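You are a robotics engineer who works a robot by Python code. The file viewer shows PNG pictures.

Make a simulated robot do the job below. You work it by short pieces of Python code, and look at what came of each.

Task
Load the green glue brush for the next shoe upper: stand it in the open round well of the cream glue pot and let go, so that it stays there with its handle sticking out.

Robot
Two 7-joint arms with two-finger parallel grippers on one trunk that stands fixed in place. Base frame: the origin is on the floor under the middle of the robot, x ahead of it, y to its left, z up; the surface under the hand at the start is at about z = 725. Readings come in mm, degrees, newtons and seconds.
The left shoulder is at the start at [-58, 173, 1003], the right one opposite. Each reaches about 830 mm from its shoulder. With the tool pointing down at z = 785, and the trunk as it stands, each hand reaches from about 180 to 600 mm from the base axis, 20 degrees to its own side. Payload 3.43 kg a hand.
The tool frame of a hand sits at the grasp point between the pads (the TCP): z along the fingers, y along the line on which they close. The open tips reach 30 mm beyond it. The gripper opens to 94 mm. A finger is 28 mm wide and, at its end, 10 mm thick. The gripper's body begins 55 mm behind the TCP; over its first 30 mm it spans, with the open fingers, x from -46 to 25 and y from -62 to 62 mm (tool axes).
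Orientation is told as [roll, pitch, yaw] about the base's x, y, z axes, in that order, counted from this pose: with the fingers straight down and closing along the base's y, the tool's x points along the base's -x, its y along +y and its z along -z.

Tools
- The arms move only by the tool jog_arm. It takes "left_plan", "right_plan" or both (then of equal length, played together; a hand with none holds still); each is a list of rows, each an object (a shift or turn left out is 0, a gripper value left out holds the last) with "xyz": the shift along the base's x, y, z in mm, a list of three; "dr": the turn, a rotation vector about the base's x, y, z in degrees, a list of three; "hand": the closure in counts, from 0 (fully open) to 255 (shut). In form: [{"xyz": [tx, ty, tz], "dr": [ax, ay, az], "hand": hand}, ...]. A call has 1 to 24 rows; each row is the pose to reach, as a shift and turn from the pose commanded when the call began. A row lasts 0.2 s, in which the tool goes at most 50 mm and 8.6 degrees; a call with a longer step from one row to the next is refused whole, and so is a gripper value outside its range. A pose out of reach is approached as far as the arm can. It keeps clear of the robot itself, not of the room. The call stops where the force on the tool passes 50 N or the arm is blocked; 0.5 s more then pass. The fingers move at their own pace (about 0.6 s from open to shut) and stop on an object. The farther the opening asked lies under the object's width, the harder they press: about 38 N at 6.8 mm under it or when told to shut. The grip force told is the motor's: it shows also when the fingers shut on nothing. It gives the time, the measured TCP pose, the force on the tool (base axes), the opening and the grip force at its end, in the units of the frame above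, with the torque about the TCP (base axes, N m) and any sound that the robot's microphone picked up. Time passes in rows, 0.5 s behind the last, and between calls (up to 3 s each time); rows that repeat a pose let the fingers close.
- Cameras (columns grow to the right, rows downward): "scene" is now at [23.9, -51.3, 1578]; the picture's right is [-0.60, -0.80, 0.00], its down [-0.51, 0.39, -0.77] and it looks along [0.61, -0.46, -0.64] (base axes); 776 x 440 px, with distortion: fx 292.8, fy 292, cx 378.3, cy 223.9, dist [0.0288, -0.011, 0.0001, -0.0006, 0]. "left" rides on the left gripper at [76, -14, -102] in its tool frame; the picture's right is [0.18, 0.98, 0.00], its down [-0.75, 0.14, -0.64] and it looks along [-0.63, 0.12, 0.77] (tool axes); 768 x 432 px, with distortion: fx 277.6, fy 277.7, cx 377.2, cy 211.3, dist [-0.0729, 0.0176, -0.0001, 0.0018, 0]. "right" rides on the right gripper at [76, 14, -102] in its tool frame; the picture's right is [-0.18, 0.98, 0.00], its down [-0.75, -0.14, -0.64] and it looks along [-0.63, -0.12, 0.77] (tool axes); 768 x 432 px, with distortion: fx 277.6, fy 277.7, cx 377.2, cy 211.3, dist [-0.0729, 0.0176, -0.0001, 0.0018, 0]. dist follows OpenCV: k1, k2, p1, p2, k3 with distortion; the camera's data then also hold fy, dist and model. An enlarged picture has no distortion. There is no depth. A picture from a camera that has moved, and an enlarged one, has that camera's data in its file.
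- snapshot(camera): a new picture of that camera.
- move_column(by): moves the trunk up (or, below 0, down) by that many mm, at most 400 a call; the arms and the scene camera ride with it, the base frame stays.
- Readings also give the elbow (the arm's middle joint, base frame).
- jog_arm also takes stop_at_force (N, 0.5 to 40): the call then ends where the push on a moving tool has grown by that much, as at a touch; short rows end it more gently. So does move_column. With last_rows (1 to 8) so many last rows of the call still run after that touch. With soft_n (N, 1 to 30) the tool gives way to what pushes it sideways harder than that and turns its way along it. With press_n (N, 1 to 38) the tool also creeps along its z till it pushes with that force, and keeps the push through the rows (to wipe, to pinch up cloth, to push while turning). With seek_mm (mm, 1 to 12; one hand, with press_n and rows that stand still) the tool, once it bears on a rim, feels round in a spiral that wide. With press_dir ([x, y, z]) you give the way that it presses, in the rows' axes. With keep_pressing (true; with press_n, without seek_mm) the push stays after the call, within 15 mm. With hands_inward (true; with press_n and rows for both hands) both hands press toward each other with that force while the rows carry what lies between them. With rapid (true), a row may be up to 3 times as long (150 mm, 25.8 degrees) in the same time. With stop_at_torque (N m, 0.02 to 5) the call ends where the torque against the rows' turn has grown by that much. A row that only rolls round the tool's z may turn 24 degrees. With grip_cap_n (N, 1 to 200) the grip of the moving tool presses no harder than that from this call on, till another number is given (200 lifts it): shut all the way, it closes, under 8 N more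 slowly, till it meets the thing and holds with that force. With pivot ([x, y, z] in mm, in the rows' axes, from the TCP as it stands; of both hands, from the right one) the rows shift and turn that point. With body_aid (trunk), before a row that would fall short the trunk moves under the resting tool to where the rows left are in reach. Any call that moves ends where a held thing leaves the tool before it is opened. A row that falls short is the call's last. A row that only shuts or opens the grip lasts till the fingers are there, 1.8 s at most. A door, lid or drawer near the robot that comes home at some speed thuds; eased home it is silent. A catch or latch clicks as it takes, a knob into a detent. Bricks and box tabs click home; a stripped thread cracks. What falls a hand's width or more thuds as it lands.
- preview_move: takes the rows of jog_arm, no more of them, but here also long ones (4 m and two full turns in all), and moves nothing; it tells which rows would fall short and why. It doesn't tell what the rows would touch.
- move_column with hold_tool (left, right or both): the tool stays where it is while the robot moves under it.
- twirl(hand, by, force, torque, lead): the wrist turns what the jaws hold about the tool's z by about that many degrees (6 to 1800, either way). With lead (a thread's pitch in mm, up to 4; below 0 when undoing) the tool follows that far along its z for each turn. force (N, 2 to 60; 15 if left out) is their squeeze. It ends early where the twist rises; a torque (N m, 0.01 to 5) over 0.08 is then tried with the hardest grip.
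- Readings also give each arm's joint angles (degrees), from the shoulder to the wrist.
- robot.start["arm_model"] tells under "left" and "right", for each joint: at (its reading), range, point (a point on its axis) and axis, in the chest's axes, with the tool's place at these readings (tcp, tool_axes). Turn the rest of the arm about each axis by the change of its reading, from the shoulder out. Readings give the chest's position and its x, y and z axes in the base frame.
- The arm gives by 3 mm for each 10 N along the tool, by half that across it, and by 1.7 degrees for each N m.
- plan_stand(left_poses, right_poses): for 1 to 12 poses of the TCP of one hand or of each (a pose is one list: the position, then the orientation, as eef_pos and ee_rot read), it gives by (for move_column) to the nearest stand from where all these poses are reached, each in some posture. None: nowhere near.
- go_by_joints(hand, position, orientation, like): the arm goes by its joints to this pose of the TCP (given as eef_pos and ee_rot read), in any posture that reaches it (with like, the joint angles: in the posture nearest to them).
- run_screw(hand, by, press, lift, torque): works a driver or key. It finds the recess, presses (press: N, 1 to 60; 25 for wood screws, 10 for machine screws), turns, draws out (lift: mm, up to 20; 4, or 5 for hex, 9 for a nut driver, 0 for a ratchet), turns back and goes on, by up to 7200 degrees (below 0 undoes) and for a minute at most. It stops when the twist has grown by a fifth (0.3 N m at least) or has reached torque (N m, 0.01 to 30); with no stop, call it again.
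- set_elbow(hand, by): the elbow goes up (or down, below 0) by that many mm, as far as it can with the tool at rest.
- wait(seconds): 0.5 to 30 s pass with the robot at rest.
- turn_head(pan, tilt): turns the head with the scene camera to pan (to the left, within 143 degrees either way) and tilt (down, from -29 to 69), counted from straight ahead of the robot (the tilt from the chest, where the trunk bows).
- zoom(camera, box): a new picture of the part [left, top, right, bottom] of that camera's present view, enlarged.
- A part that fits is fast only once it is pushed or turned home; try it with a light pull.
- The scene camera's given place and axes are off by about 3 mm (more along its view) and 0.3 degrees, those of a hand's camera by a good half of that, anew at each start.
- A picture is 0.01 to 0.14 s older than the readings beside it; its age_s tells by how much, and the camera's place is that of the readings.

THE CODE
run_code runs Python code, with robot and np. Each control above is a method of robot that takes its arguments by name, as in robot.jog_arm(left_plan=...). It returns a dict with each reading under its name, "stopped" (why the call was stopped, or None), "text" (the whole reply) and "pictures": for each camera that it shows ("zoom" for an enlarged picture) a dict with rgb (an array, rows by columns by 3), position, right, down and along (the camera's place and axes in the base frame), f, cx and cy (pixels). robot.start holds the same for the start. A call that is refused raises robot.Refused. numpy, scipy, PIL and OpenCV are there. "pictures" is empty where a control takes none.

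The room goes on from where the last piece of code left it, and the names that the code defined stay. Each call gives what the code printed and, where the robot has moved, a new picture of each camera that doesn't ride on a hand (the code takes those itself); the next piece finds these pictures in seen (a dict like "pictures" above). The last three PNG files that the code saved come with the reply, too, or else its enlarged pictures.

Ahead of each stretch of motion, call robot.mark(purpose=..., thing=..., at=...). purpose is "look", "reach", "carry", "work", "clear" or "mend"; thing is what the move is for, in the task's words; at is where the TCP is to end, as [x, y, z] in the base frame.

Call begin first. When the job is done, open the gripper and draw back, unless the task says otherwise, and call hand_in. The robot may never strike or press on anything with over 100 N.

Request:
begin()

```text
The code runs in /workdir/runs/start0.
time: 0.0
left_eef_pos: [297.0, -23.3, 1092.4]
left_ee_rot: [0.0, 0.0, 0.0]
left_force: [0.4, 0.5, 0.5]
left_torque: [0.0, -0.01, -0.02]
left_gripper_width: 93.8
left_grasp_force: 0.1
left_joint angles: [-39.5, 18.4, 6.6, 86.2, -22.0, 84.8, 48.2]
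left_elbow: [87.0, 194.1, 1293.9]
right_eef_pos: [273.6, -422.4, 1140.6]
right_ee_rot: [0.0, 0.0, 0.1]
right_force: [0.3, 0.0, 0.2]
right_torque: [0.0, -0.01, -0.01]
right_gripper_width: 93.8
right_grasp_force: 0.0
right_joint angles: [21.1, -2.1, 1.0, 74.3, -15.6, 92.5, -24.4]
right_elbow: [9.6, -293.3, 1299.7]
trunk travel left (down, up): [-280.0, 56.0]
chest position: [-86.7, -0.7, 1006.5]
chest axes: [[0.9897, 0.0002, -0.1433], [-0.0002, 1.0, 0.0], [0.1433, 0.0, 0.9897]]
head pan, tilt: [-37.1, 39.7]
at 0 s; pictures: scene
```

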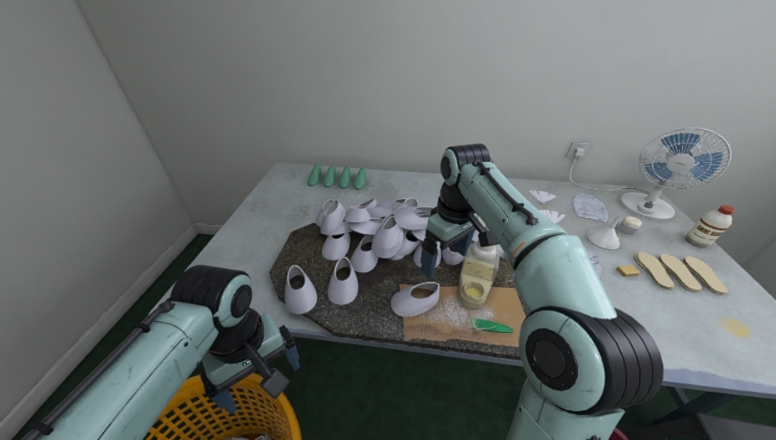

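```python
from PIL import Image
import cv2
def save(p,name):
    Image.fromarray(p['rgb']).save(name)
def info(p):
    return {k:(np.round(v,4).tolist() if not isinstance(v,str) and v is not None else v) for k,v in p.items() if k!='rgb'}
z1=robot.zoom(camera='scene',box=[420,230,560,350])['pictures']['zoom']; save(z1,'z1.png'); print(info(z1), z1['rgb'].shape)
r0=robot.snapshot(camera='right')['pictures']['right']; save(r0,'r0.png'); print(info(r0))
l0=robot.snapshot(camera='left')['pictures']['left']; save(l0,'l0.png'); print(info(l0))
s0=robot.start['pictures']['scene']; print(info(s0))
print(robot.start['arm_model'])
```

```text
{'position': [23.9, -51.3, 1578.0], 'right': [-0.6031, -0.7977, 0.0], 'down': [-0.5096, 0.3853, -0.7693], 'along': [0.6136, -0.4639, -0.6389], 'f': 1081.8, 'cx': -21.7, 'cy': -22.4, 'age_s': 0.034} (443, 776, 3)
{'position': [196.2, -408.6, 1242.1], 'right': [0.1837, 0.983, 0.0004], 'down': [0.7534, -0.141, 0.6424], 'along': [0.6315, -0.1177, -0.7664], 'f': 277.6, 'cx': 377.2, 'cy': 211.3, 'fy': 277.7, 'dist': [-0.0729, 0.0176, -0.0001, 0.0018, 0.0], 'model': 'radial', 'age_s': 0.019}
{'position': [219.8, -36.8, 1196.4], 'right': [-0.1853, 0.9826, -0.0014], 'down': [0.7536, 0.143, 0.6416], 'along': [0.6307, 0.1178, -0.7671], 'f': 277.6, 'cx': 377.2, 'cy': 211.3, 'fy': 277.7, 'dist': [-0.0729, 0.0176, -0.0001, 0.0018, 0.0], 'model': 'radial', 'age_s': 0.041}
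{'position': [23.9, -51.3, 1578.0], 'right': [-0.6031, -0.7977, 0.0], 'down': [-0.5096, 0.3853, -0.7693], 'along': [0.6136, -0.4639, -0.6389], 'f': 292.8, 'cx': 378.3, 'cy': 223.9, 'fy': 292.0, 'dist': [0.0288, -0.011, 0.0001, -0.0006, 0.0], 'model': 'radial', 'age_s': 0.034}
{'left': {'at': [-39.48, 18.43, 6.58, 86.18, -21.99, 84.78, 48.25], 'range': [[-129.0, 129.0], [-84.0, 118.0], [-147.0, 147.0], [2.0, 147.0], [-164.0, 164.0], [-115.0, 115.0], [-172.0, 172.0]], 'point': [[30.0, 119.2, -148.5], [30.0, 173.4, 0.0], [53.6, 186.6, 92.9], [131.9, 190.7, 307.5], [202.7, 126.6, 342.1], [338.2, -23.7, 343.1], [348.2, -23.7, 273.8]], 'axis': [[0.0, 0.3429, 0.9394], [0.6358, 0.7251, -0.2647], [-0.244, -0.1365, -0.9601], [0.7155, 0.643, -0.2732], [-0.6694, 0.7429, -0.0049], [0.7383, 0.666, 0.1068], [-0.1432, 0.0, 0.9897]], 'slides': [False, False, False, False, False, False, False], 'tcp': [367.6, -23.7, 140.2], 'tool_axes': [[-0.9897, -0.0001, -0.1432], [-0.0001, 1.0, 0.0], [0.1432, 0.0, -0.9897]]}, 'right': {'at': [21.06, -2.07, 0.95, 74.29, -15.59, 92.55, -24.38], 'range': [[-129.0, 129.0], [-84.0, 118.0], [-147.0, 147.0], [2.0, 147.0], [-164.0, 164.0], [-115.0, 115.0], [-172.0, 172.0]], 'point': [[30.0, -119.2, -148.5], [30.0, -173.4, 0.0], [26.7, -205.4, 91.2], [52.4, -291.9, 301.1], [127.4, -339.2, 350.8], [308.4, -422.6, 386.1], [318.5, -422.6, 316.8]], 'axis': [[0.0, 0.3429, -0.9394], [0.3593, 0.8766, 0.32], [-0.0337, -0.3305, 0.9432], [0.3438, 0.8823, 0.3214], [0.8943, -0.4121, 0.1746], [0.4082, 0.911, 0.0594], [0.1436, 0.0002, -0.9897]], 'slides': [False, False, False, False, False, False, False], 'tcp': [337.9, -422.5, 183.2], 'tool_axes': [[-0.9897, -0.0003, -0.1436], [-0.0003, 1.0, 0.0002], [0.1436, 0.0002, -0.9897]]}}
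at 0 s; pictures: z1.png, r0.png, l0.png
```

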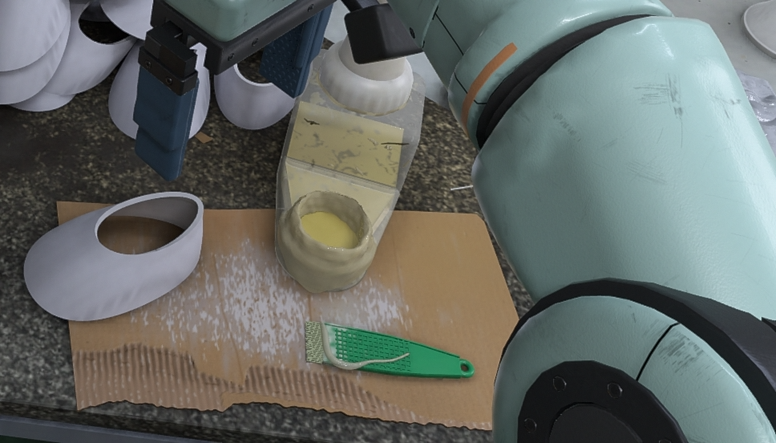

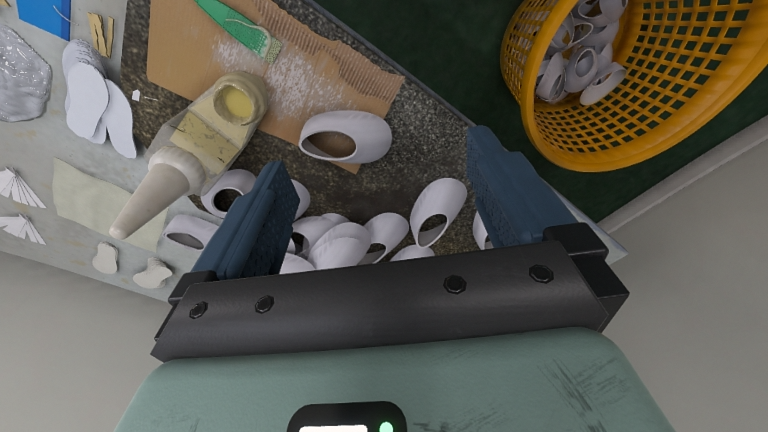

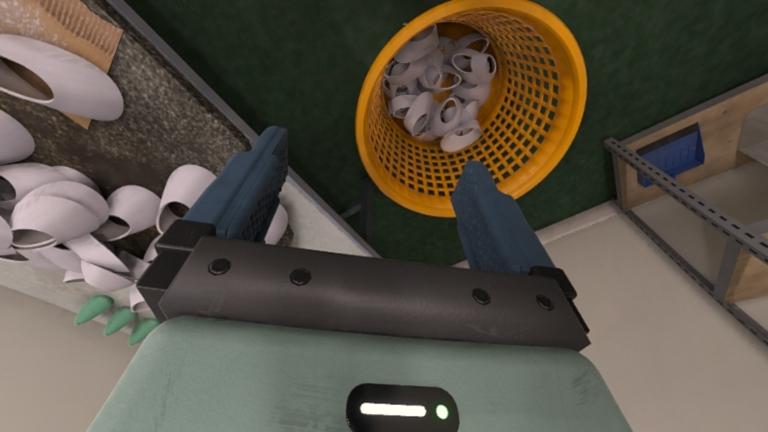

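```python
z2=robot.zoom(camera='scene',box=[450,272,530,342])['pictures']['zoom']; save(z2,'z2.png'); print(info(z2), z2['rgb'].shape)
z3=robot.zoom(camera='right',box=[180,0,308,72])['pictures']['zoom']; save(z3,'z3.png'); print(info(z3), z3['rgb'].shape)
z4=robot.zoom(camera='right',box=[150,60,310,150])['pictures']['zoom']; save(z4,'z4.png'); print(info(z4), z4['rgb'].shape)
```

```text
{'position': [23.9, -51.3, 1578.0], 'right': [-0.6031, -0.7977, 0.0], 'down': [-0.5096, 0.3853, -0.7693], 'along': [0.6136, -0.4639, -0.6389], 'f': 1853.7, 'cx': -314.9, 'cy': -303.3, 'age_s': 0.034} (443, 776, 3)
{'position': [196.2, -408.6, 1242.1], 'right': [0.1837, 0.983, 0.0004], 'down': [0.7534, -0.141, 0.6424], 'along': [0.6315, -0.1177, -0.7664], 'f': 1444.1, 'cx': 1119.6, 'cy': 1176.5, 'age_s': 0.019} (435, 768, 3)
{'position': [196.2, -408.6, 1242.1], 'right': [0.1837, 0.983, 0.0004], 'down': [0.7534, -0.141, 0.6424], 'along': [0.6315, -0.1177, -0.7664], 'f': 1215.2, 'cx': 1063.8, 'cy': 705.6, 'age_s': 0.019} (435, 768, 3)
at 0 s; pictures: z2.png, z3.png, z4.png
```

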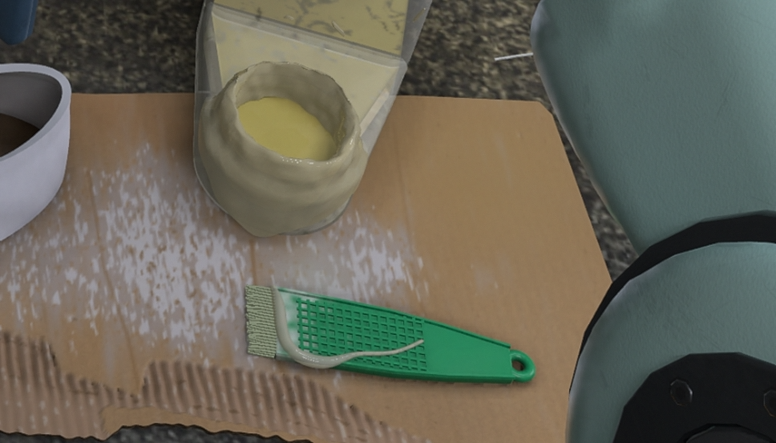

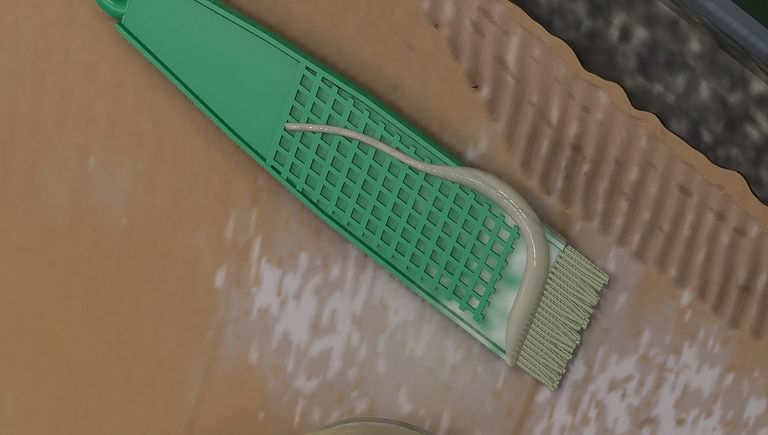

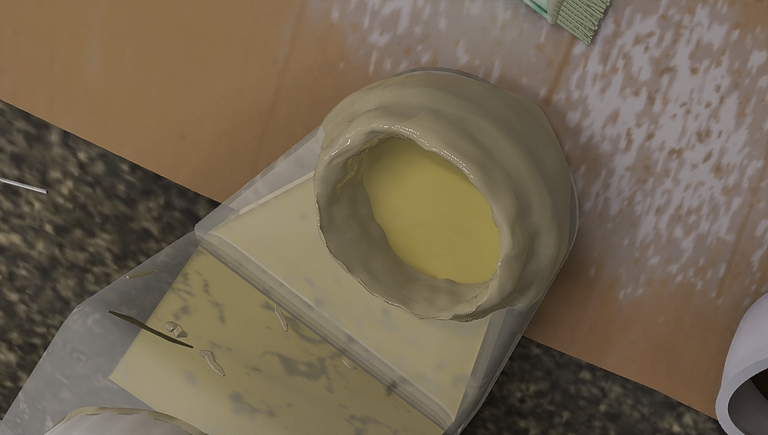

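```python
def ray(p,u,v):
    if 'dist' in p and p.get('dist') is not None:
        K=np.array([[p['f'],0,p['cx']],[0,p.get('fy',p['f']),p['cy']],[0,0,1]])
        x,y=cv2.undistortPoints(np.array([[[u,v]]],float),K,np.array(p['dist']))[0,0]
    else:
        x=(u-p['cx'])/p['f']; y=(v-p['cy'])/p['f']
    d=np.array(p['right'])*x+np.array(p['down'])*y+np.array(p['along'])
    return np.array(p['position'],float), d/np.linalg.norm(d)
def tri(*obs):
    A=np.zeros((3,3)); b=np.zeros(3); rs=[]
    for p,u,v in obs:
        o,d=ray(p,u,v); M=np.eye(3)-np.outer(d,d); A+=M; b+=M@o; rs.append((o,M))
    X=np.linalg.solve(A,b)
    return np.round(X,1),[round(float(np.linalg.norm(M@(X-o))),1) for o,M in rs]
def onz(p,u,v,z):
    o,d=ray(p,u,v); return np.round(o+d*(z-o[2])/d[2],1)
def proj(p,X):
    X=np.atleast_2d(np.array(X,float))-np.array(p['position'])
    c=np.stack([X@np.array(p['right']),X@np.array(p['down']),X@np.array(p['along'])],1)
    if 'dist' in p and p.get('dist') is not None:
        K=np.array([[p['f'],0,p['cx']],[0,p.get('fy',p['f']),p['cy']],[0,0,1]])
        return cv2.projectPoints(c,np.zeros(3),np.zeros(3),K,np.array(p['dist']))[0][:,0]
    return np.stack([c[:,0]/c[:,2]*p['f']+p['cx'],c[:,1]/c[:,2]*p['f']+p['cy']],1)
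print('bristle A',tri((z2,246,286),(z3,556,389)))
print('bristle B',tri((z2,248,353),(z3,609,280)))
print('string tip',tri((z2,423,342),(z3,287,126)))
print('shoulder',tri((z2,511,348),(z3,118,25)))
print('lattice corner',tri((z2,423,321),(z3,273,164)))
print('lattice corner2',tri((z2,423,370),(z3,305,64)))
print('stick tip',tri((z2,496,59),(z4,46,191)))
print('pot corner',tri((z2,405,60),(z4,197,231)))
for z in (730,735,740):
    print(z,[onz(z2,*uv,z) for uv in [(246,286),(248,353),(535,368),(518,365),(423,320),(423,378)]])
rim2=[(232,95),(240,75),(268,63),(300,66),(330,79),(350,105),(358,135),(345,155),(318,165),(285,160),(255,145),(238,122)]
rim4=[(322,175),(345,145),(385,130),(420,138),(460,163),(495,203),(507,245),(500,290),(470,318),(420,315),(370,292),(330,250),(318,210)]
for z in range(770,830,10):
    a=np.array([onz(z2,*uv,z) for uv in rim2]); b=np.array([onz(z4,*uv,z) for uv in rim4])
    def fit(a):
        A=np.c_[2*a[:,:2],np.ones(len(a))]; s=np.linalg.lstsq(A,(a[:,:2]**2).sum(1),rcond=None)[0]
        return np.round([s[0],s[1],np.sqrt(s[2]+s[0]**2+s[1]**2)],1)
    print(z,fit(a),fit(b))
```

```text
bristle A (array([ 262.6, -581.4,  779.2]), [5.6, 5.6])
bristle B (array([ 240.4, -557.6,  773.2]), [5.3, 5.3])
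string tip (array([ 191.3, -617.5,  790.8]), [4.8, 4.8])
shoulder (array([ 164.9, -645.7,  793.5]), [4.2, 4.2])
lattice corner (array([ 197.5, -624.2,  793.9]), [4.4, 4.4])
lattice corner2 (array([ 181.4, -604.5,  793.3]), [5.7, 5.7])
stick tip (array([ 259.9, -753.1,  831.4]), [3.3, 3.3])
pot corner (array([ 276.2, -691.6,  859.2]), [4.5, 4.5])
730 [array([ 282.2, -610.7,  730. ]), array([ 256.6, -581.5,  730. ]), array([ 164.9, -689.1,  730. ]), array([ 171. , -683.8,  730. ]), array([ 214.9, -667.2,  730. ]), array([ 195.2, -640. ,  730. ])]
735 [array([ 280.7, -607.4,  735. ]), array([ 255.2, -578.3,  735. ]), array([ 164.1, -685.4,  735. ]), array([ 170.1, -680.1,  735. ]), array([ 213.8, -663.5,  735. ]), array([ 194.2, -636.5,  735. ])]
740 [array([ 279.2, -604.1,  740. ]), array([ 253.8, -575.2,  740. ]), array([ 163.2, -681.6,  740. ]), array([ 169.2, -676.3,  740. ]), array([ 212.7, -659.9,  740. ]), array([ 193.2, -633.1,  740. ])]
770 [ 323.8 -688.2   33.4] [ 306.9 -681.2   35. ]
780 [ 320.1 -680.3   33. ] [ 304.6 -675.4   34.2]
790 [ 316.4 -672.5   32.6] [ 302.3 -669.6   33.5]
800 [ 312.7 -664.6   32.2] [ 299.9 -663.9   32.8]
810 [ 309.  -656.7   31.8] [ 297.6 -658.1   32. ]
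820 [ 305.3 -648.8   31.4] [ 295.2 -652.3   31.3]
at 0 s; pictures: none, as the robot has not moved
```

```python
z5=robot.zoom(camera='left',box=[0,0,256,144])['pictures']['zoom']; save(z5,'z5.png'); print(info(z5))
z6=robot.zoom(camera='right',box=[260,60,480,184])['pictures']['zoom']; save(z6,'z6.png'); print(info(z6))
z7=robot.zoom(camera='scene',box=[360,275,490,349])['pictures']['zoom']; save(z7,'z7.png'); print(info(z7))
```

```text
{'position': [219.8, -36.8, 1196.4], 'right': [-0.1853, 0.9826, -0.0014], 'down': [0.7536, 0.143, 0.6416], 'along': [0.6307, 0.1178, -0.7671], 'f': 741.4, 'cx': 1098.5, 'cy': 614.1, 'age_s': 0.041}
{'position': [196.2, -408.6, 1242.1], 'right': [0.1837, 0.983, 0.0004], 'down': [0.7534, -0.141, 0.6424], 'along': [0.6315, -0.1177, -0.7664], 'f': 934.7, 'cx': 411.0, 'cy': 527.2, 'age_s': 0.019}
{'position': [23.9, -51.3, 1578.0], 'right': [-0.6031, -0.7977, 0.0], 'down': [-0.5096, 0.3853, -0.7693], 'along': [0.6136, -0.4639, -0.6389], 'f': 1754.1, 'cx': 109.4, 'cy': -305.6, 'age_s': 0.034}
at 0 s; pictures: z5.png, z6.png, z7.png
```

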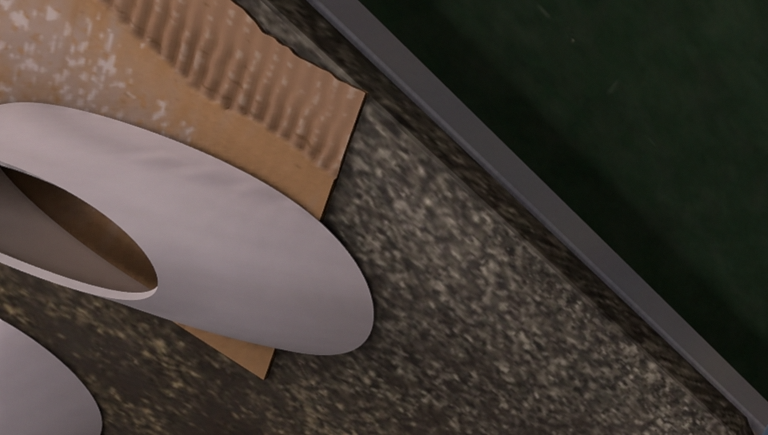

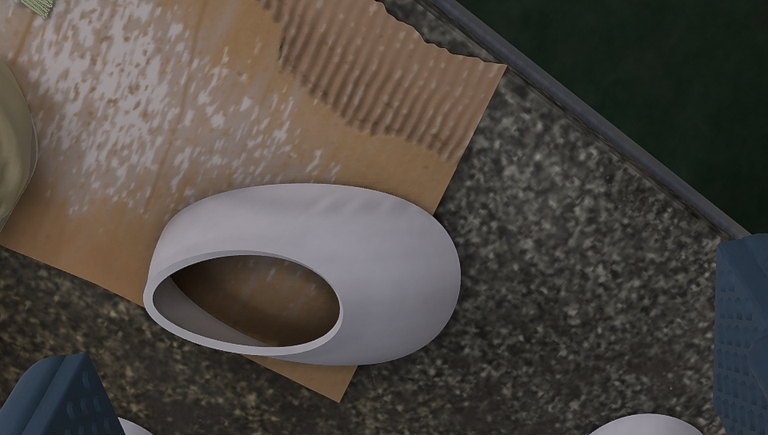

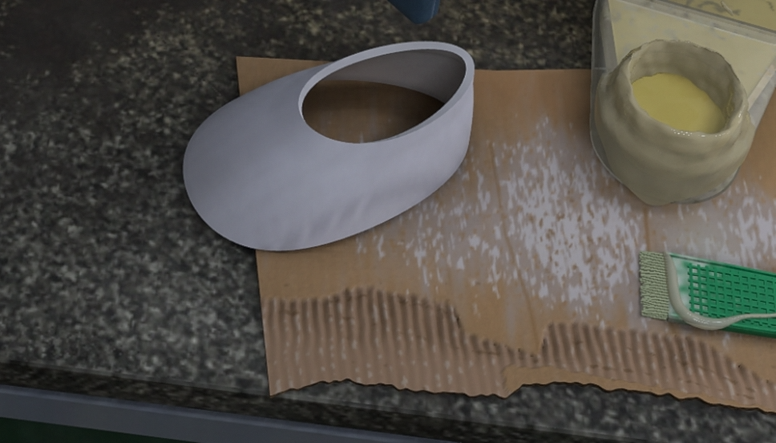

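```python
c1=[(z5,365,93),(z6,506,65),(z7,271,396)]
c2=[(z5,264,379),(z6,340,402),(z7,236,57)]
for c in (c1,c2):
    print(tri(*c), tri(c[0],c[1]), tri(c[0],c[2]), tri(c[1],c[2]))
```

```text
(array([ 325. , -384.1,  755.5]), [2.2, 4.2, 6.3]) (array([ 322.6, -385.1,  752.3]), [0.9, 0.9]) (array([ 324.7, -379.2,  763.5]), [4.0, 4.0]) (array([ 325.4, -384.1,  758. ]), [5.2, 5.2])
(array([ 496. , -507.3,  755. ]), [2.6, 4.0, 6.5]) (array([ 492.8, -507.9,  754.3]), [0.8, 0.8]) (array([ 494.3, -502.4,  761.7]), [4.4, 4.4]) (array([ 502.9, -510.5,  745.6]), [5.0, 5.0])
at 0 s; pictures: none, as the robot has not moved
```

```python
from scipy.spatial.transform import Rotation as Rot
from scipy.optimize import least_squares
def adj(p,x):
    q=dict(p); R=Rot.from_rotvec(np.radians(x[:3])).as_matrix()
    for k in('right','down','along'): q[k]=R@np.array(p[k])
    q['position']=np.array(p['position'])+x[3:6]; return q
tracks=[[('l',z5,365,93),('r',z6,506,65),('s',z7,271,396)],
[('l',z5,264,379),('r',z6,340,402),('s',z7,236,57)],
[('s',z2,246,286),('r',z3,556,389)],[('s',z2,248,351),('r',z3,609,280)],[('s',z2,423,342),('r',z3,287,126)],
[('s',z2,423,321),('r',z3,273,164)],[('s',z2,496,59),('r',z4,46,191)],[('s',z2,405,60),('r',z4,197,231)]]
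zp=[753,753,760,760,762,760,None,None]
def res(x):
    cam={'s':x[0:6],'r':x[6:12],'l':x[12:18]}; P=x[18:].reshape(-1,3); r=[]
    for t,X,z in zip(tracks,P,zp):
        for c,p,u,v in t:
            r+=list((proj(adj(p,cam[c]),X)[0]-[u,v])/1.5)
        if z: r.append((X[2]-P[0,2]-(z-753))/3)
    r+=list(x[0:3]/0.3)+list(x[3:6]/3)+list(x[6:9]/0.17)+list(x[9:12]/1.7)+list(x[12:15]/.17)+list(x[15:18]/1.7)
    return np.array(r)
x0=np.r_[np.zeros(18),np.concatenate([tri(*[o[1:] for o in t])[0] for t in tracks])]
s=least_squares(res,x0); print(np.round(s.x[:18].reshape(3,6),2)); print(np.round(s.x[18:].reshape(-1,3),1)); print(np.round(s.fun,1))
xs=s.x[:6]; xr=s.x[6:12]
Z2=adj(z2,xs); Z3=adj(z3,xr); Z4=adj(z4,xr)
print([onz(Z2,*uv,760) for uv in [(246,286),(248,351),(535,368),(518,365),(423,319),(423,375),(511,348),(511,381),(276,288),(276,354)]])
for z in range(790,850,10):
    a=np.array([onz(Z2,*uv,z) for uv in rim2]); b=np.array([onz(Z4,*uv,z) for uv in rim4])
    print(z,fit(a),fit(b))
z8=robot.zoom(camera='right',box=[60,60,380,250])['pictures']['zoom']; save(z8,'z8.png'); print(info(z8))
z9=robot.zoom(camera='scene',box=[465,310,520,340])['pictures']['zoom']; save(z9,'z9.png'); print(info(z9))
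```

```text
[[ 0.    0.31 -0.31 -2.63  0.65  0.66]
 [ 0.06 -0.07  0.05  1.13  0.53 -0.58]
 [-0.07  0.03 -0.01 -0.29 -0.74  0.36]]
[[ 322.2 -384.2  756.4]
 [ 490.8 -505.9  758.5]
 [ 261.9 -589.2  763.2]
 [ 238.7 -562.8  762. ]
 [ 189.5 -632.1  765.1]
 [ 196.5 -640.6  765.1]
 [ 271.7 -815.3  760.5]
 [ 286.5 -734.5  805.6]]
[-0.3  0.  -0.  -0.  -0.4  0.2  0.   0.2 -0.1 -0.3 -0.1 -0.1 -0.   0.7
  0.3 -0.   0.1  0.1 -0.1  0.2 -0.4  0.2 -0.1 -0.5  0.4 -0.2  0.2  0.
 -0.1 -0.6  0.6 -0.4  0.1  0.6  0.  -0.   0.  -0.   0.3 -0.1  0.1  0.
  0.   1.  -1.  -0.9  0.2  0.2  0.4 -0.4  0.3  0.7  0.3 -0.3 -0.4  0.2
 -0.1 -0.2 -0.4  0.2]
[array([ 262.9, -591.1,  760. ]), array([ 239.1, -563.7,  760. ]), array([ 149.5, -666.5,  760. ]), array([ 155.4, -661.4,  760. ]), array([ 198.2, -645.9,  760. ]), array([ 180. , -620.5,  760. ]), array([ 162.7, -666.6,  760. ]), array([ 152.6, -651.4,  760. ]), array([ 253.1, -602.1,  760. ]), array([ 229.8, -573.2,  760. ])]
790 [ 305.8 -672.6   32.5] [ 304.  -668.1   33.4]
800 [ 302.2 -664.7   32.1] [ 301.7 -662.4   32.7]
810 [ 298.6 -656.8   31.7] [ 299.3 -656.6   32. ]
820 [ 295.  -648.9   31.3] [ 296.9 -650.8   31.2]
830 [ 291.4 -641.1   30.9] [ 294.6 -645.1   30.5]
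840 [ 287.8 -633.2   30.4] [ 292.2 -639.3   29.7]
{'position': [196.2, -408.6, 1242.1], 'right': [0.1837, 0.983, 0.0004], 'down': [0.7534, -0.141, 0.6424], 'along': [0.6315, -0.1177, -0.7664], 'f': 586.2, 'cx': 745.8, 'cy': 346.7, 'age_s': 0.019}
{'position': [23.9, -51.3, 1578.0], 'right': [-0.6031, -0.7977, 0.0], 'down': [-0.5096, 0.3853, -0.7693], 'along': [0.6136, -0.4639, -0.6389], 'f': 4168.4, 'cx': -1227.1, 'cy': -1212.5, 'age_s': 0.034}
at 0 s; pictures: z8.png, z9.png
```

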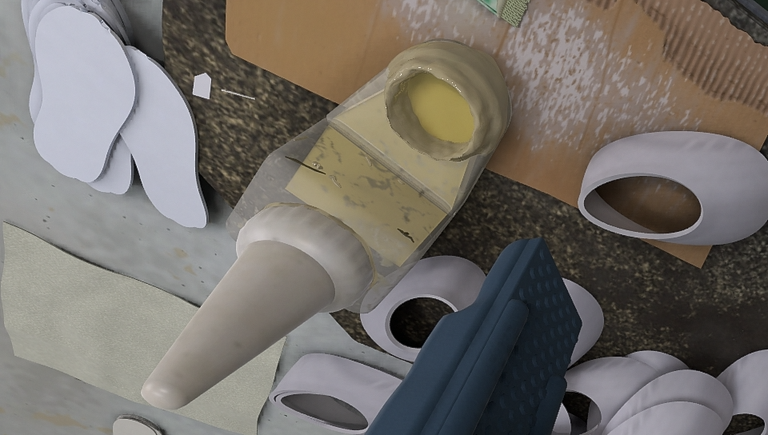

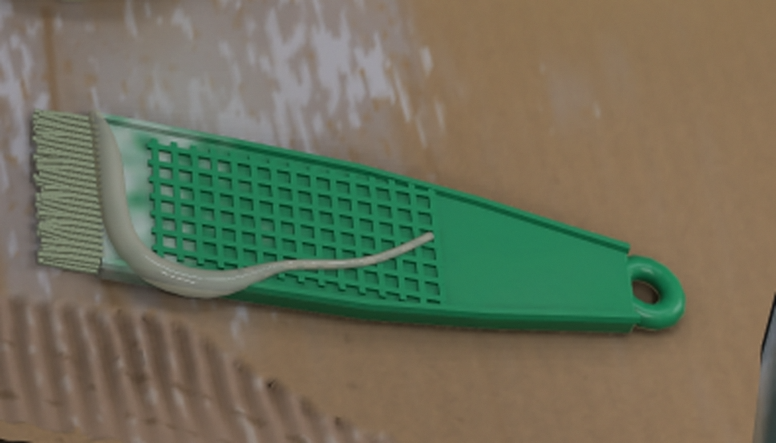

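```python
za=robot.zoom(camera='right',box=[190,145,350,285])['pictures']['zoom']; save(za,'za.png'); print(info(za))
zb=robot.zoom(camera='right',box=[430,115,590,255])['pictures']['zoom']; save(zb,'zb.png'); print(info(zb))
zc=robot.zoom(camera='scene',box=[170,300,330,425])['pictures']['zoom']; save(zc,'zc.png'); print(info(zc))
Z1=adj(z1,xs); Z8=adj(z8,xr)
print('collar',tri((Z1,367,72),(Z8,303,258)))
for z in (900,940,980,1020): print(z,onz(Z8,160,393,z))
print('glue', tri((Z2,286,133),(Z4,435,208)))
```

```text
{'position': [196.2, -408.6, 1242.1], 'right': [0.1837, 0.983, 0.0004], 'down': [0.7534, -0.141, 0.6424], 'along': [0.6315, -0.1177, -0.7664], 'f': 830.1, 'cx': 716.2, 'cy': 205.8, 'age_s': 0.019}
{'position': [196.2, -408.6, 1242.1], 'right': [0.1837, 0.983, 0.0004], 'down': [0.7534, -0.141, 0.6424], 'along': [0.6315, -0.1177, -0.7664], 'f': 827.6, 'cx': -25.9, 'cy': 299.7, 'age_s': 0.019}
{'position': [23.9, -51.3, 1578.0], 'right': [-0.6031, -0.7977, 0.0], 'down': [-0.5096, 0.3853, -0.7693], 'along': [0.6136, -0.4639, -0.6389], 'f': 1045.0, 'cx': 839.6, 'cy': -268.7, 'age_s': 0.034}
collar (array([ 320.5, -676.9,  963. ]), [1.1, 1.1])
900 [ 440.1 -937.1  900. ]
940 [ 411.6 -875.1  940. ]
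980 [ 383.2 -813.2  980. ]
1020 [ 354.8 -751.2 1020. ]
glue (array([ 296.1, -651. ,  800.1]), [0.4, 0.4])
at 0 s; pictures: za.png, zb.png, zc.png
```

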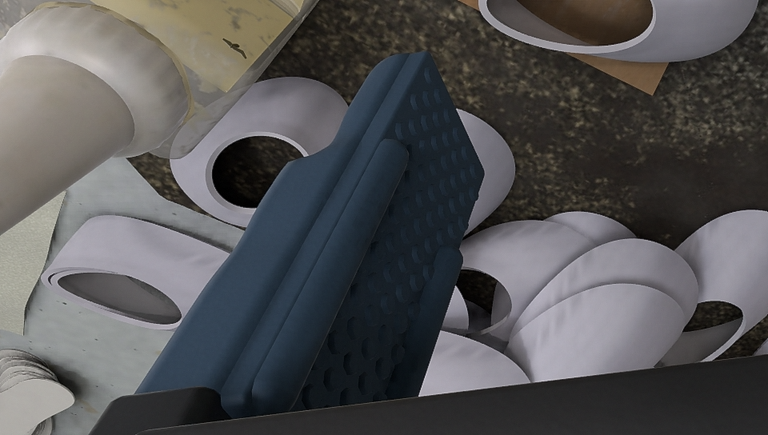

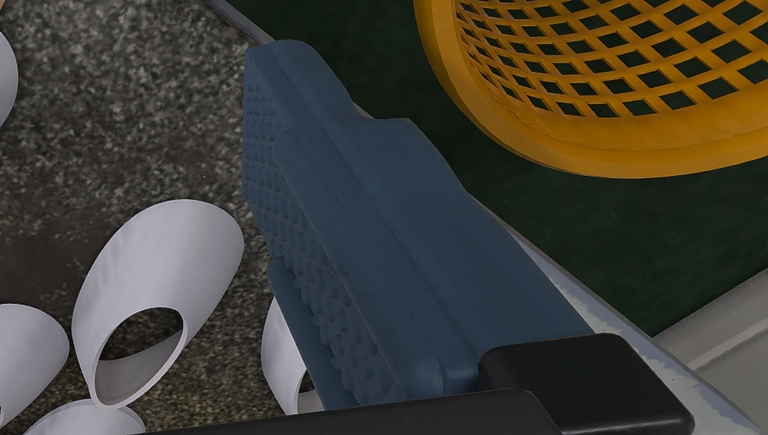

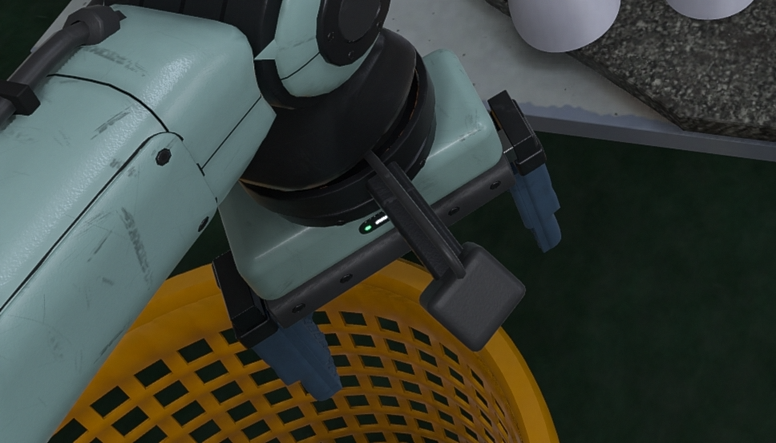

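```python
R0=np.diag([-1.,1,-1])
def Rof(rpy): return Rot.from_euler('xyz',rpy,degrees=True).as_matrix()@R0
def rpyof(R): return Rot.from_matrix(R@R0.T).as_euler('xyz',degrees=True)
st=robot.start
P0=np.array(st['right_eef_pos']); Rs=Rof(st['right_ee_rot'])
def ontool(p,u,v,y,P,R):
    o,d=ray(p,u,v); o=R.T@(o-P); d=R.T@d; return np.round(o+d*(y-o[1])/d[1],1)
print([ontool(za,*uv,-46.9,P0,Rs) for uv in [(428,52),(484,172),(405,145),(462,250)]])
print([ontool(zb,*uv,46.9,P0,Rs) for uv in [(246,47),(243,193),(275,135),(268,265)]])
def rows_to(P,R,Pt,Rt):
    return {'xyz':(np.array(Pt)-P).tolist(),'dr':np.degrees(Rot.from_matrix(Rt@R.T).as_rotvec()).tolist()}
# option A : camera on handle side
for name,g,f in [('A',[0,-30,41],[0,45,41]),('A2',[0,-30,41],[0,45,80]),('B',[0,35,-139],[0,-45,-100]),('B2',[0,35,-139],[0,-45,-139])]:
    Rg=Rof(g); Rf=Rof(f)
    print(name,np.round(Rg[:,2],2),np.round(Rf[:,2],2))
    pl=[rows_to(P0,Rs,[160,-655,880],Rg),rows_to(P0,Rs,[165,-650,790],Rg),rows_to(P0,Rs,[180,-650,880],Rg),rows_to(P0,Rs,[300,-650,960],Rf),rows_to(P0,Rs,[300,-650,870],Rf)]
    print(robot.preview_move(right_plan=pl)['text'])
```

```text
[array([ 17.4, -46.9,  22.7]), array([ -8.7, -46.9,  22.8]), array([ 12.7, -46.9,   2.3]), array([-10.1, -46.9,   2.8])]
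[array([15.8, 46.9, 26.7]), array([-12.2,  46.9,  26.4]), array([ 9.6, 46.9,  9. ]), array([-15.5,  46.9,   9.2])]
A [ 0.38  0.33 -0.87] [-0.53 -0.46 -0.71]
every row is in reach
A2 [ 0.38  0.33 -0.87] [-0.12 -0.7  -0.71]
every row is in reach
B [ 0.43  0.38 -0.82] [-0.12 -0.7  -0.71]
every row is in reach
B2 [ 0.43  0.38 -0.82] [-0.53 -0.46 -0.71]
every row is in reach
at 0 s; pictures: scene
```

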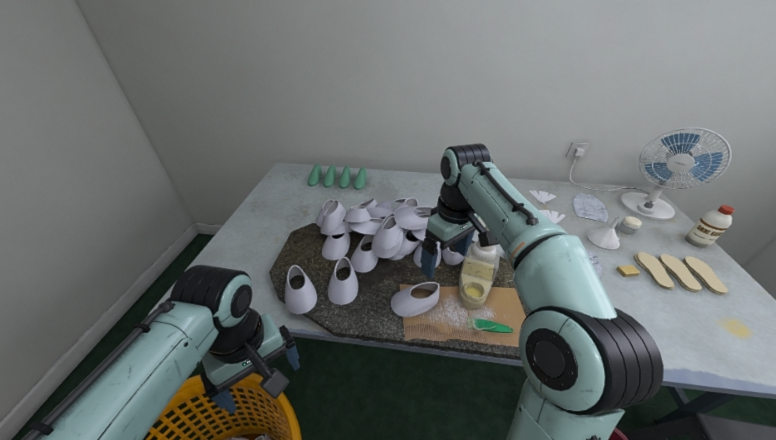

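```python
cmdP=P0.copy(); cmdR=Rs.copy()
def show(r):
    print({k:r[k] for k in r if k.startswith('right') or k in('stopped','time')}); 
def smooth(n):
    t=np.arange(1,n+1)/n; return t*t*(3-2*t)
def line(Pt,Rt,n,h0=None,h1=None,ease=True):
    d=np.array(Pt)-cmdP; rv=np.degrees(Rot.from_matrix(Rt@cmdR.T).as_rotvec()); rows=[]
    for s in (smooth(n) if ease else np.arange(1,n+1)/n):
        row={'xyz':(d*s).tolist(),'dr':(rv*s).tolist()}
        if h1 is not None: row['hand']=int(round(h0+(h1-h0)*s))
        rows.append(row)
    return rows
Rg=Rof([0,-35,41]); Ppre=np.array([165,-652,860.])
robot.mark(purpose='reach',thing='green glue brush',at=[181,-638,786])
r=robot.jog_arm(right_plan=line(Ppre,Rg,14,0,85)); cmdP=Ppre; cmdR=Rg; print(r['text'])
r1=robot.snapshot(camera='right')['pictures']['right']; save(r1,'r1.png'); print(info(r1))
```

```text
time: 3.4
left_eef_pos: [297.0, -23.2, 1092.4]
left_ee_rot: [0.0, 0.0, 0.0]
left_force: [-0.3, 0.2, 0.0]
left_torque: [0.0, -0.02, -0.02]
left_gripper_width: 93.8
left_grasp_force: 0.1
left_joint angles: [-39.5, 18.4, 6.6, 86.2, -22.0, 84.8, 48.3]
left_elbow: [87.0, 194.1, 1293.9]
right_eef_pos: [163.7, -651.3, 859.1]
right_ee_rot: [0.2, -34.9, 40.7]
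right_force: [0.6, -0.2, 0.0]
right_torque: [-0.04, 0.02, -0.01]
right_gripper_width: 63.0
right_grasp_force: 0.1
right_joint angles: [65.7, 38.3, -19.3, 60.3, 45.7, 85.7, -134.4]
right_elbow: [44.5, -449.3, 1136.1]
right joints allow a turn about the tool's z of: [310.0, -40.0]
trunk travel left (down, up): [-280.0, 56.0]
chest position: [-86.7, -0.6, 1006.5]
chest axes: [[0.9897, 0.0, -0.1432], [0.0, 1.0, -0.0001], [0.1432, 0.0001, 0.9897]]
head pan, tilt: [-37.1, 39.7]
{'position': [62.5, -718.9, 900.3], 'right': [-0.5279, 0.8425, 0.1077], 'down': [0.2835, 0.0553, 0.9574], 'along': [0.8006, 0.5359, -0.268], 'f': 277.6, 'cx': 377.2, 'cy': 211.3, 'fy': 277.7, 'dist': [-0.0729, 0.0176, -0.0001, 0.0018, 0.0], 'model': 'radial', 'age_s': 0.044}
at 3 s; pictures: scene, r1.png
```

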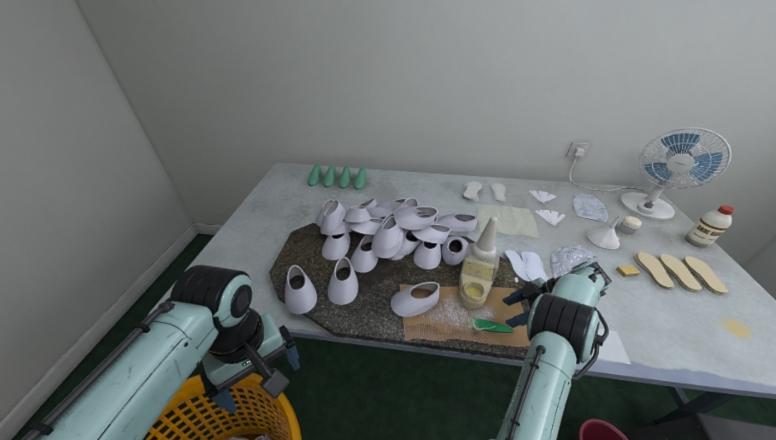

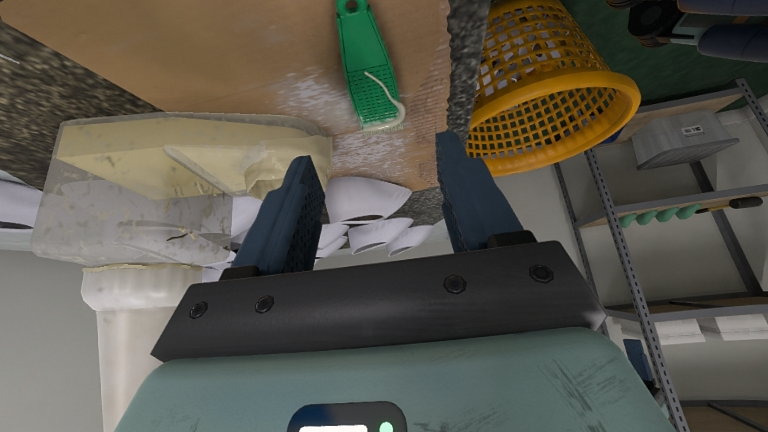

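```python
zd=robot.zoom(camera='right',box=[250,0,500,140])['pictures']['zoom']; save(zd,'zd.png'); print(info(zd))
ze=robot.zoom(camera='right',box=[150,100,360,218])['pictures']['zoom']; save(ze,'ze.png'); print(info(ze))
zf=robot.zoom(camera='scene',box=[420,210,560,345])['pictures']['zoom']; save(zf,'zf.png'); print(info(zf))
```

```text
{'position': [62.5, -718.9, 900.3], 'right': [-0.5279, 0.8425, 0.1077], 'down': [0.2835, 0.0553, 0.9574], 'along': [0.8006, 0.5359, -0.268], 'f': 799.0, 'cx': 392.8, 'cy': 641.3, 'age_s': 0.044}
{'position': [62.5, -718.9, 900.3], 'right': [-0.5279, 0.8425, 0.1077], 'down': [0.2835, 0.0553, 0.9574], 'along': [0.8006, 0.5359, -0.268], 'f': 951.8, 'cx': 826.8, 'cy': 407.3, 'age_s': 0.044}
{'position': [23.9, -51.2, 1578.0], 'right': [-0.6033, -0.7975, 0.0001], 'down': [-0.5095, 0.3853, -0.7693], 'along': [0.6136, -0.4641, -0.6388], 'f': 961.6, 'cx': 23.8, 'cy': 45.5, 'age_s': 0.026}
at 3 s; pictures: zd.png, ze.png, zf.png
```

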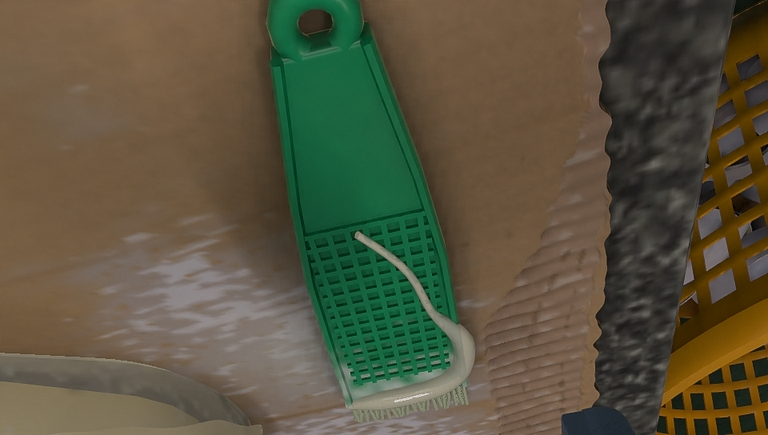

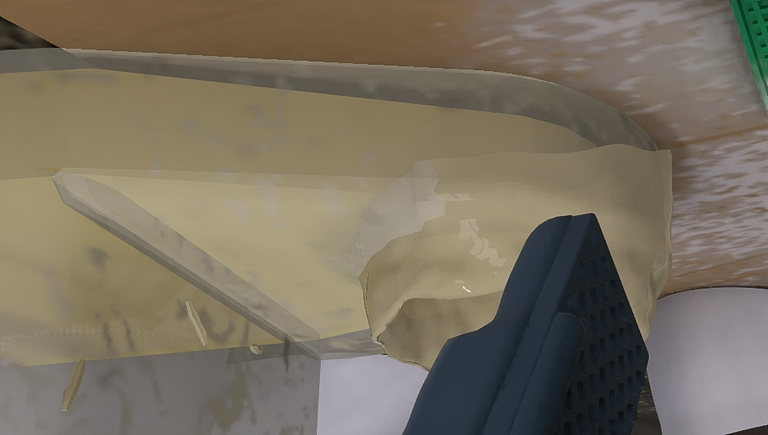

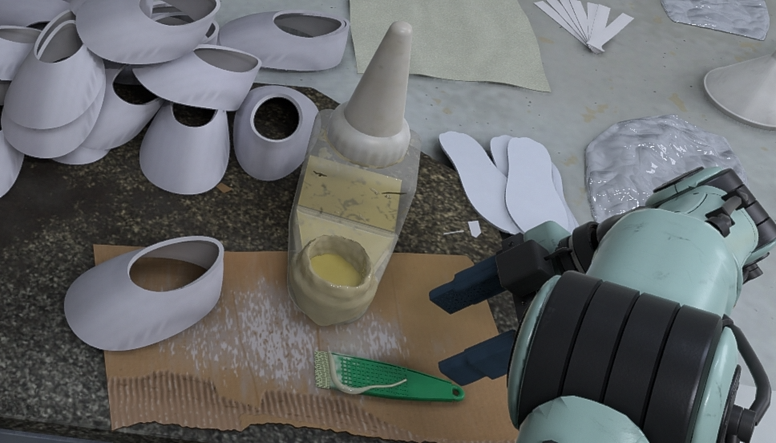

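```python
Z9=adj(z9,xs); Zf=adj(zf,xs)
for nm,a,b_,c in [('string',(357,235),(287,126),(432,236)),('latA',(303,236),(273,164),(432,186)),('latB',(423,209),(305,64),(443,304)),('brA',(356,423),(556,389),(34,112)),('brB',(468,404),(609,280),(38,258)),('shA',(272,66),(118,25),(628,243))]:
    print(nm,tri((zd,*a),(z3,*b_)),tri((zd,*a),(Z3,*b_)),tri((zd,*a),(Z3,*b_),(Z9,*c)))
print('pot corner',tri((ze,56,176),(z4,197,231)),tri((ze,56,176),(Z4,197,231),(Z2,405,60)))
print('cone tip',tri((Zf,401,29),(Z8,157,393)))
for z in (762,765):
    print(z,[onz(zd,*uv,z).tolist() for uv in [(272,66),(373,38),(298,238),(433,208),(314,290),(447,262),(347,403)]])
zg=robot.zoom(camera='right',box=[0,0,480,200])['pictures']['zoom']
im=zg['rgb'].copy()
for (c,col) in [((299.3,-656.6,810),(255,0,0)),((297,-650.8,820),(0,0,255))]:
    th=np.linspace(0,2*np.pi,60); pts=np.array(c)+31.5*np.c_[np.cos(th),np.sin(th),0*th]
    for u,v in proj(zg,pts): cv2.circle(im,(int(round(u)),int(round(v))),0,col,-1)
Image.fromarray(im).resize((im.shape[1]*2,im.shape[0]*2),Image.LANCZOS).save('zg.png')
```

```text
string (array([ 186.8, -634.1,  762.5]), [0.9, 0.9]) (array([ 188.5, -633.2,  760.9]), [1.2, 1.2]) (array([ 189.1, -633.5,  761.6]), [2.1, 0.4, 1.7])
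latA (array([ 194. , -643.7,  760.3]), [0.6, 0.6]) (array([ 195.8, -642.9,  758.7]), [0.8, 0.8]) (array([ 196.3, -643.5,  760.1]), [2.2, 0.6, 2.6])
latB (array([ 175.5, -623.1,  760.5]), [0.9, 0.9]) (array([ 177.1, -622.2,  759. ]), [1.2, 1.2]) (array([ 177.9, -622.6,  759.9]), [2.4, 0.2, 2.2])
brA (array([ 260.3, -591.8,  759.2]), [0.4, 0.4]) (array([ 262.2, -590.8,  758. ]), [0.6, 0.6]) (array([ 262.5, -591.1,  758.5]), [1.2, 0.1, 1.2])
brB (array([ 236.3, -564.2,  759.9]), [1.1, 1.1]) (array([ 238. , -563. ,  758.8]), [1.3, 1.3]) (array([ 238.4, -563.3,  759.3]), [2.0, 0.8, 1.2])
shA (array([ 159.5, -666.5,  761.3]), [0.5, 0.5]) (array([ 161.2, -665.9,  759.3]), [0.8, 0.8]) (array([ 162.1, -666.2,  760.3]), [2.0, 0.4, 2.4])
pot corner (array([ 288.5, -750.4,  786. ]), [0.5, 0.5]) (array([ 291.9, -750.9,  784.8]), [0.8, 1.2, 1.9])
cone tip (array([ 350.7, -739.7, 1028.3]), [2.0, 2.0])
762 [[158.6, -666.5, 762.0], [146.0, -653.0, 762.0], [192.9, -645.0, 762.0], [172.2, -621.9, 762.0], [206.4, -634.2, 762.0], [184.4, -609.3, 762.0], [246.9, -602.5, 762.0]]
765 [[156.5, -667.7, 765.0], [144.2, -654.5, 765.0], [190.0, -646.6, 765.0], [169.9, -624.0, 765.0], [203.3, -636.0, 765.0], [181.7, -611.7, 765.0], [242.9, -605.0, 765.0]]
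at 3 s; pictures: zg.png
```

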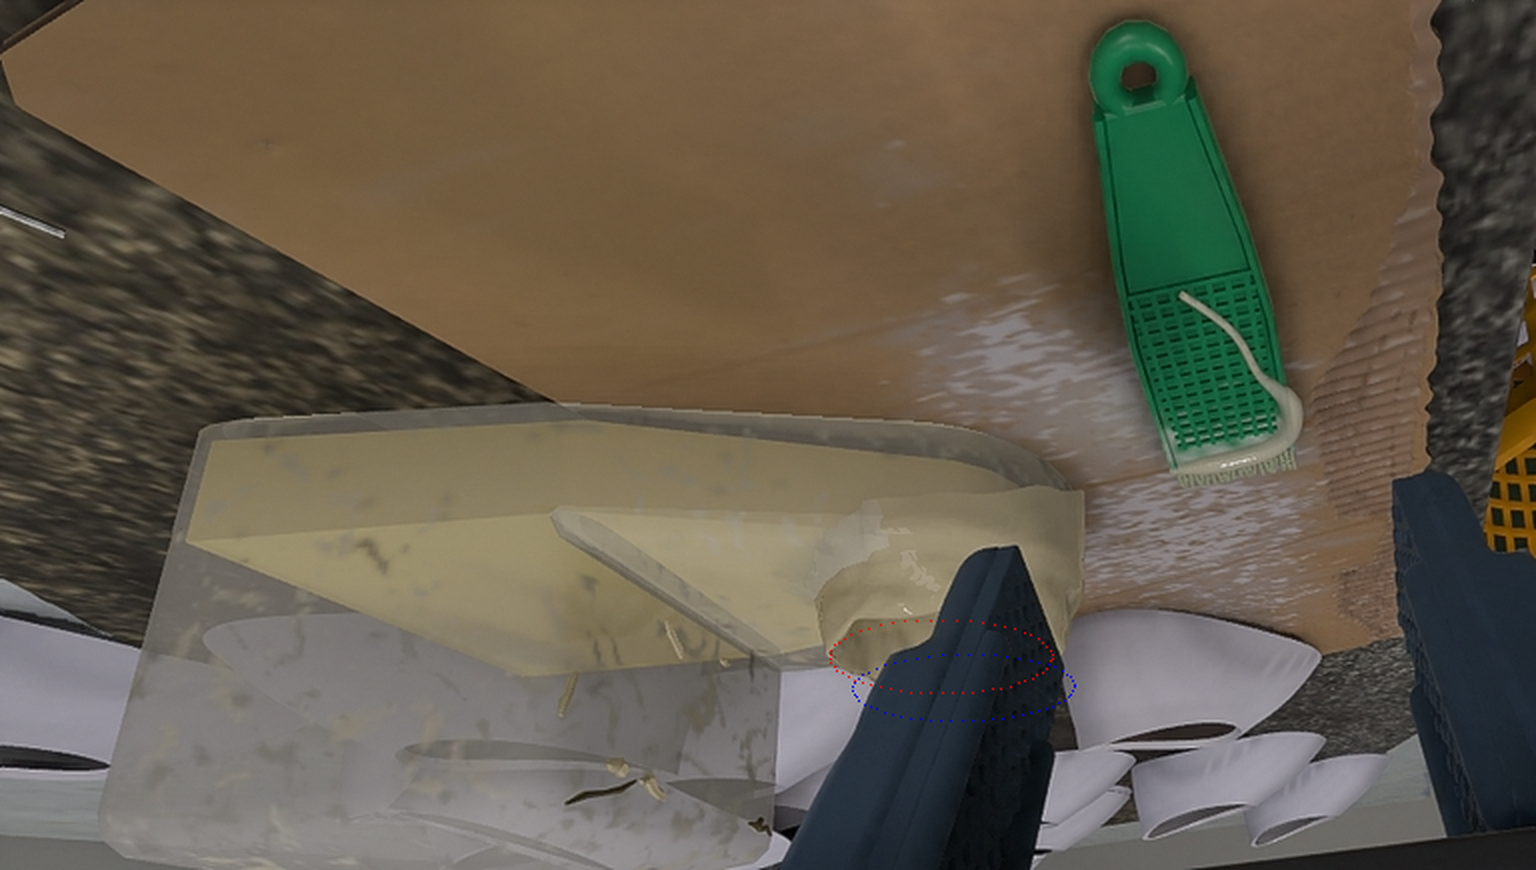

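```python
Pg=np.array([178.8,-638.3,792.])
robot.mark(purpose='reach',thing='green glue brush',at=[178.8,-638.3,784])
r=robot.jog_arm(right_plan=line(Pg,Rg,6)); cmdP=Pg; show(r)
r=robot.jog_arm(right_plan=[{'xyz':[0,0,-1.0*i]} for i in range(1,10)],stop_at_force=2.5); show(r); print(r['text'][:300])
r2=robot.snapshot(camera='right')['pictures']['right']; save(r2,'r2.png')
zh=robot.zoom(camera='right',box=[250,80,510,230])['pictures']['zoom']; save(zh,'zh.png')
zi=robot.zoom(camera='scene',box=[450,280,560,350])['pictures']['zoom']; save(zi,'zi.png')
```

```text
{'stopped': None, 'time': 5.0, 'right_eef_pos': [178.3, -637.8, 792.7], 'right_ee_rot': [0.0, -34.8, 40.5], 'right_force': [0.0, -0.5, 0.8], 'right_torque': [0.0, 0.02, 0.0], 'right_gripper_width': 63.0, 'right_grasp_force': 0.1, 'right_joint angles': [64.4, 43.1, -17.4, 64.2, 46.9, 77.3, -137.8], 'right_elbow': [53.4, -460.3, 1108.5], "right joints allow a turn about the tool's z of": [320.0, -40.0]}
{'stopped': "stopped in row 9 (right hand): the force on the tool changed by as much as was asked; the commanded pose now lies on the row's line, as far along as the tool got", 'time': 7.4, 'right_eef_pos': [177.2, -638.9, 785.6], 'right_ee_rot': [0.0, -34.8, 40.5], 'right_force': [0.7, -0.7, 0.0], 'right_torque': [-0.02, -0.01, 0.0], 'right_gripper_width': 63.0, 'right_grasp_force': 0.1, 'right_joint angles': [64.6, 43.8, -17.2, 64.0, 47.0, 76.8, -138.1], 'right_elbow': [56.4, -456.4, 1103.7], "right joints allow a turn about the tool's z of": [320.0, -40.0]}
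time: 7.4
left_eef_pos: [297.0, -23.2, 1092.4]
left_ee_rot: [0.0, 0.0, 0.0]
left_force: [-0.3, -0.3, 0.2]
left_torque: [0.0, 0.0, -0.02]
left_gripper_width: 93.8
left_grasp_force: 0.0
left_joint angles: [-39.5, 18.4, 6.6, 86.2, -22.0, 84.8, 48.3]
left_elbow: [87.0, 194.1, 1293.9]
right_eef_pos: [177
at 9 s; pictures: scene, r2.png, zh.png, zi.png
```

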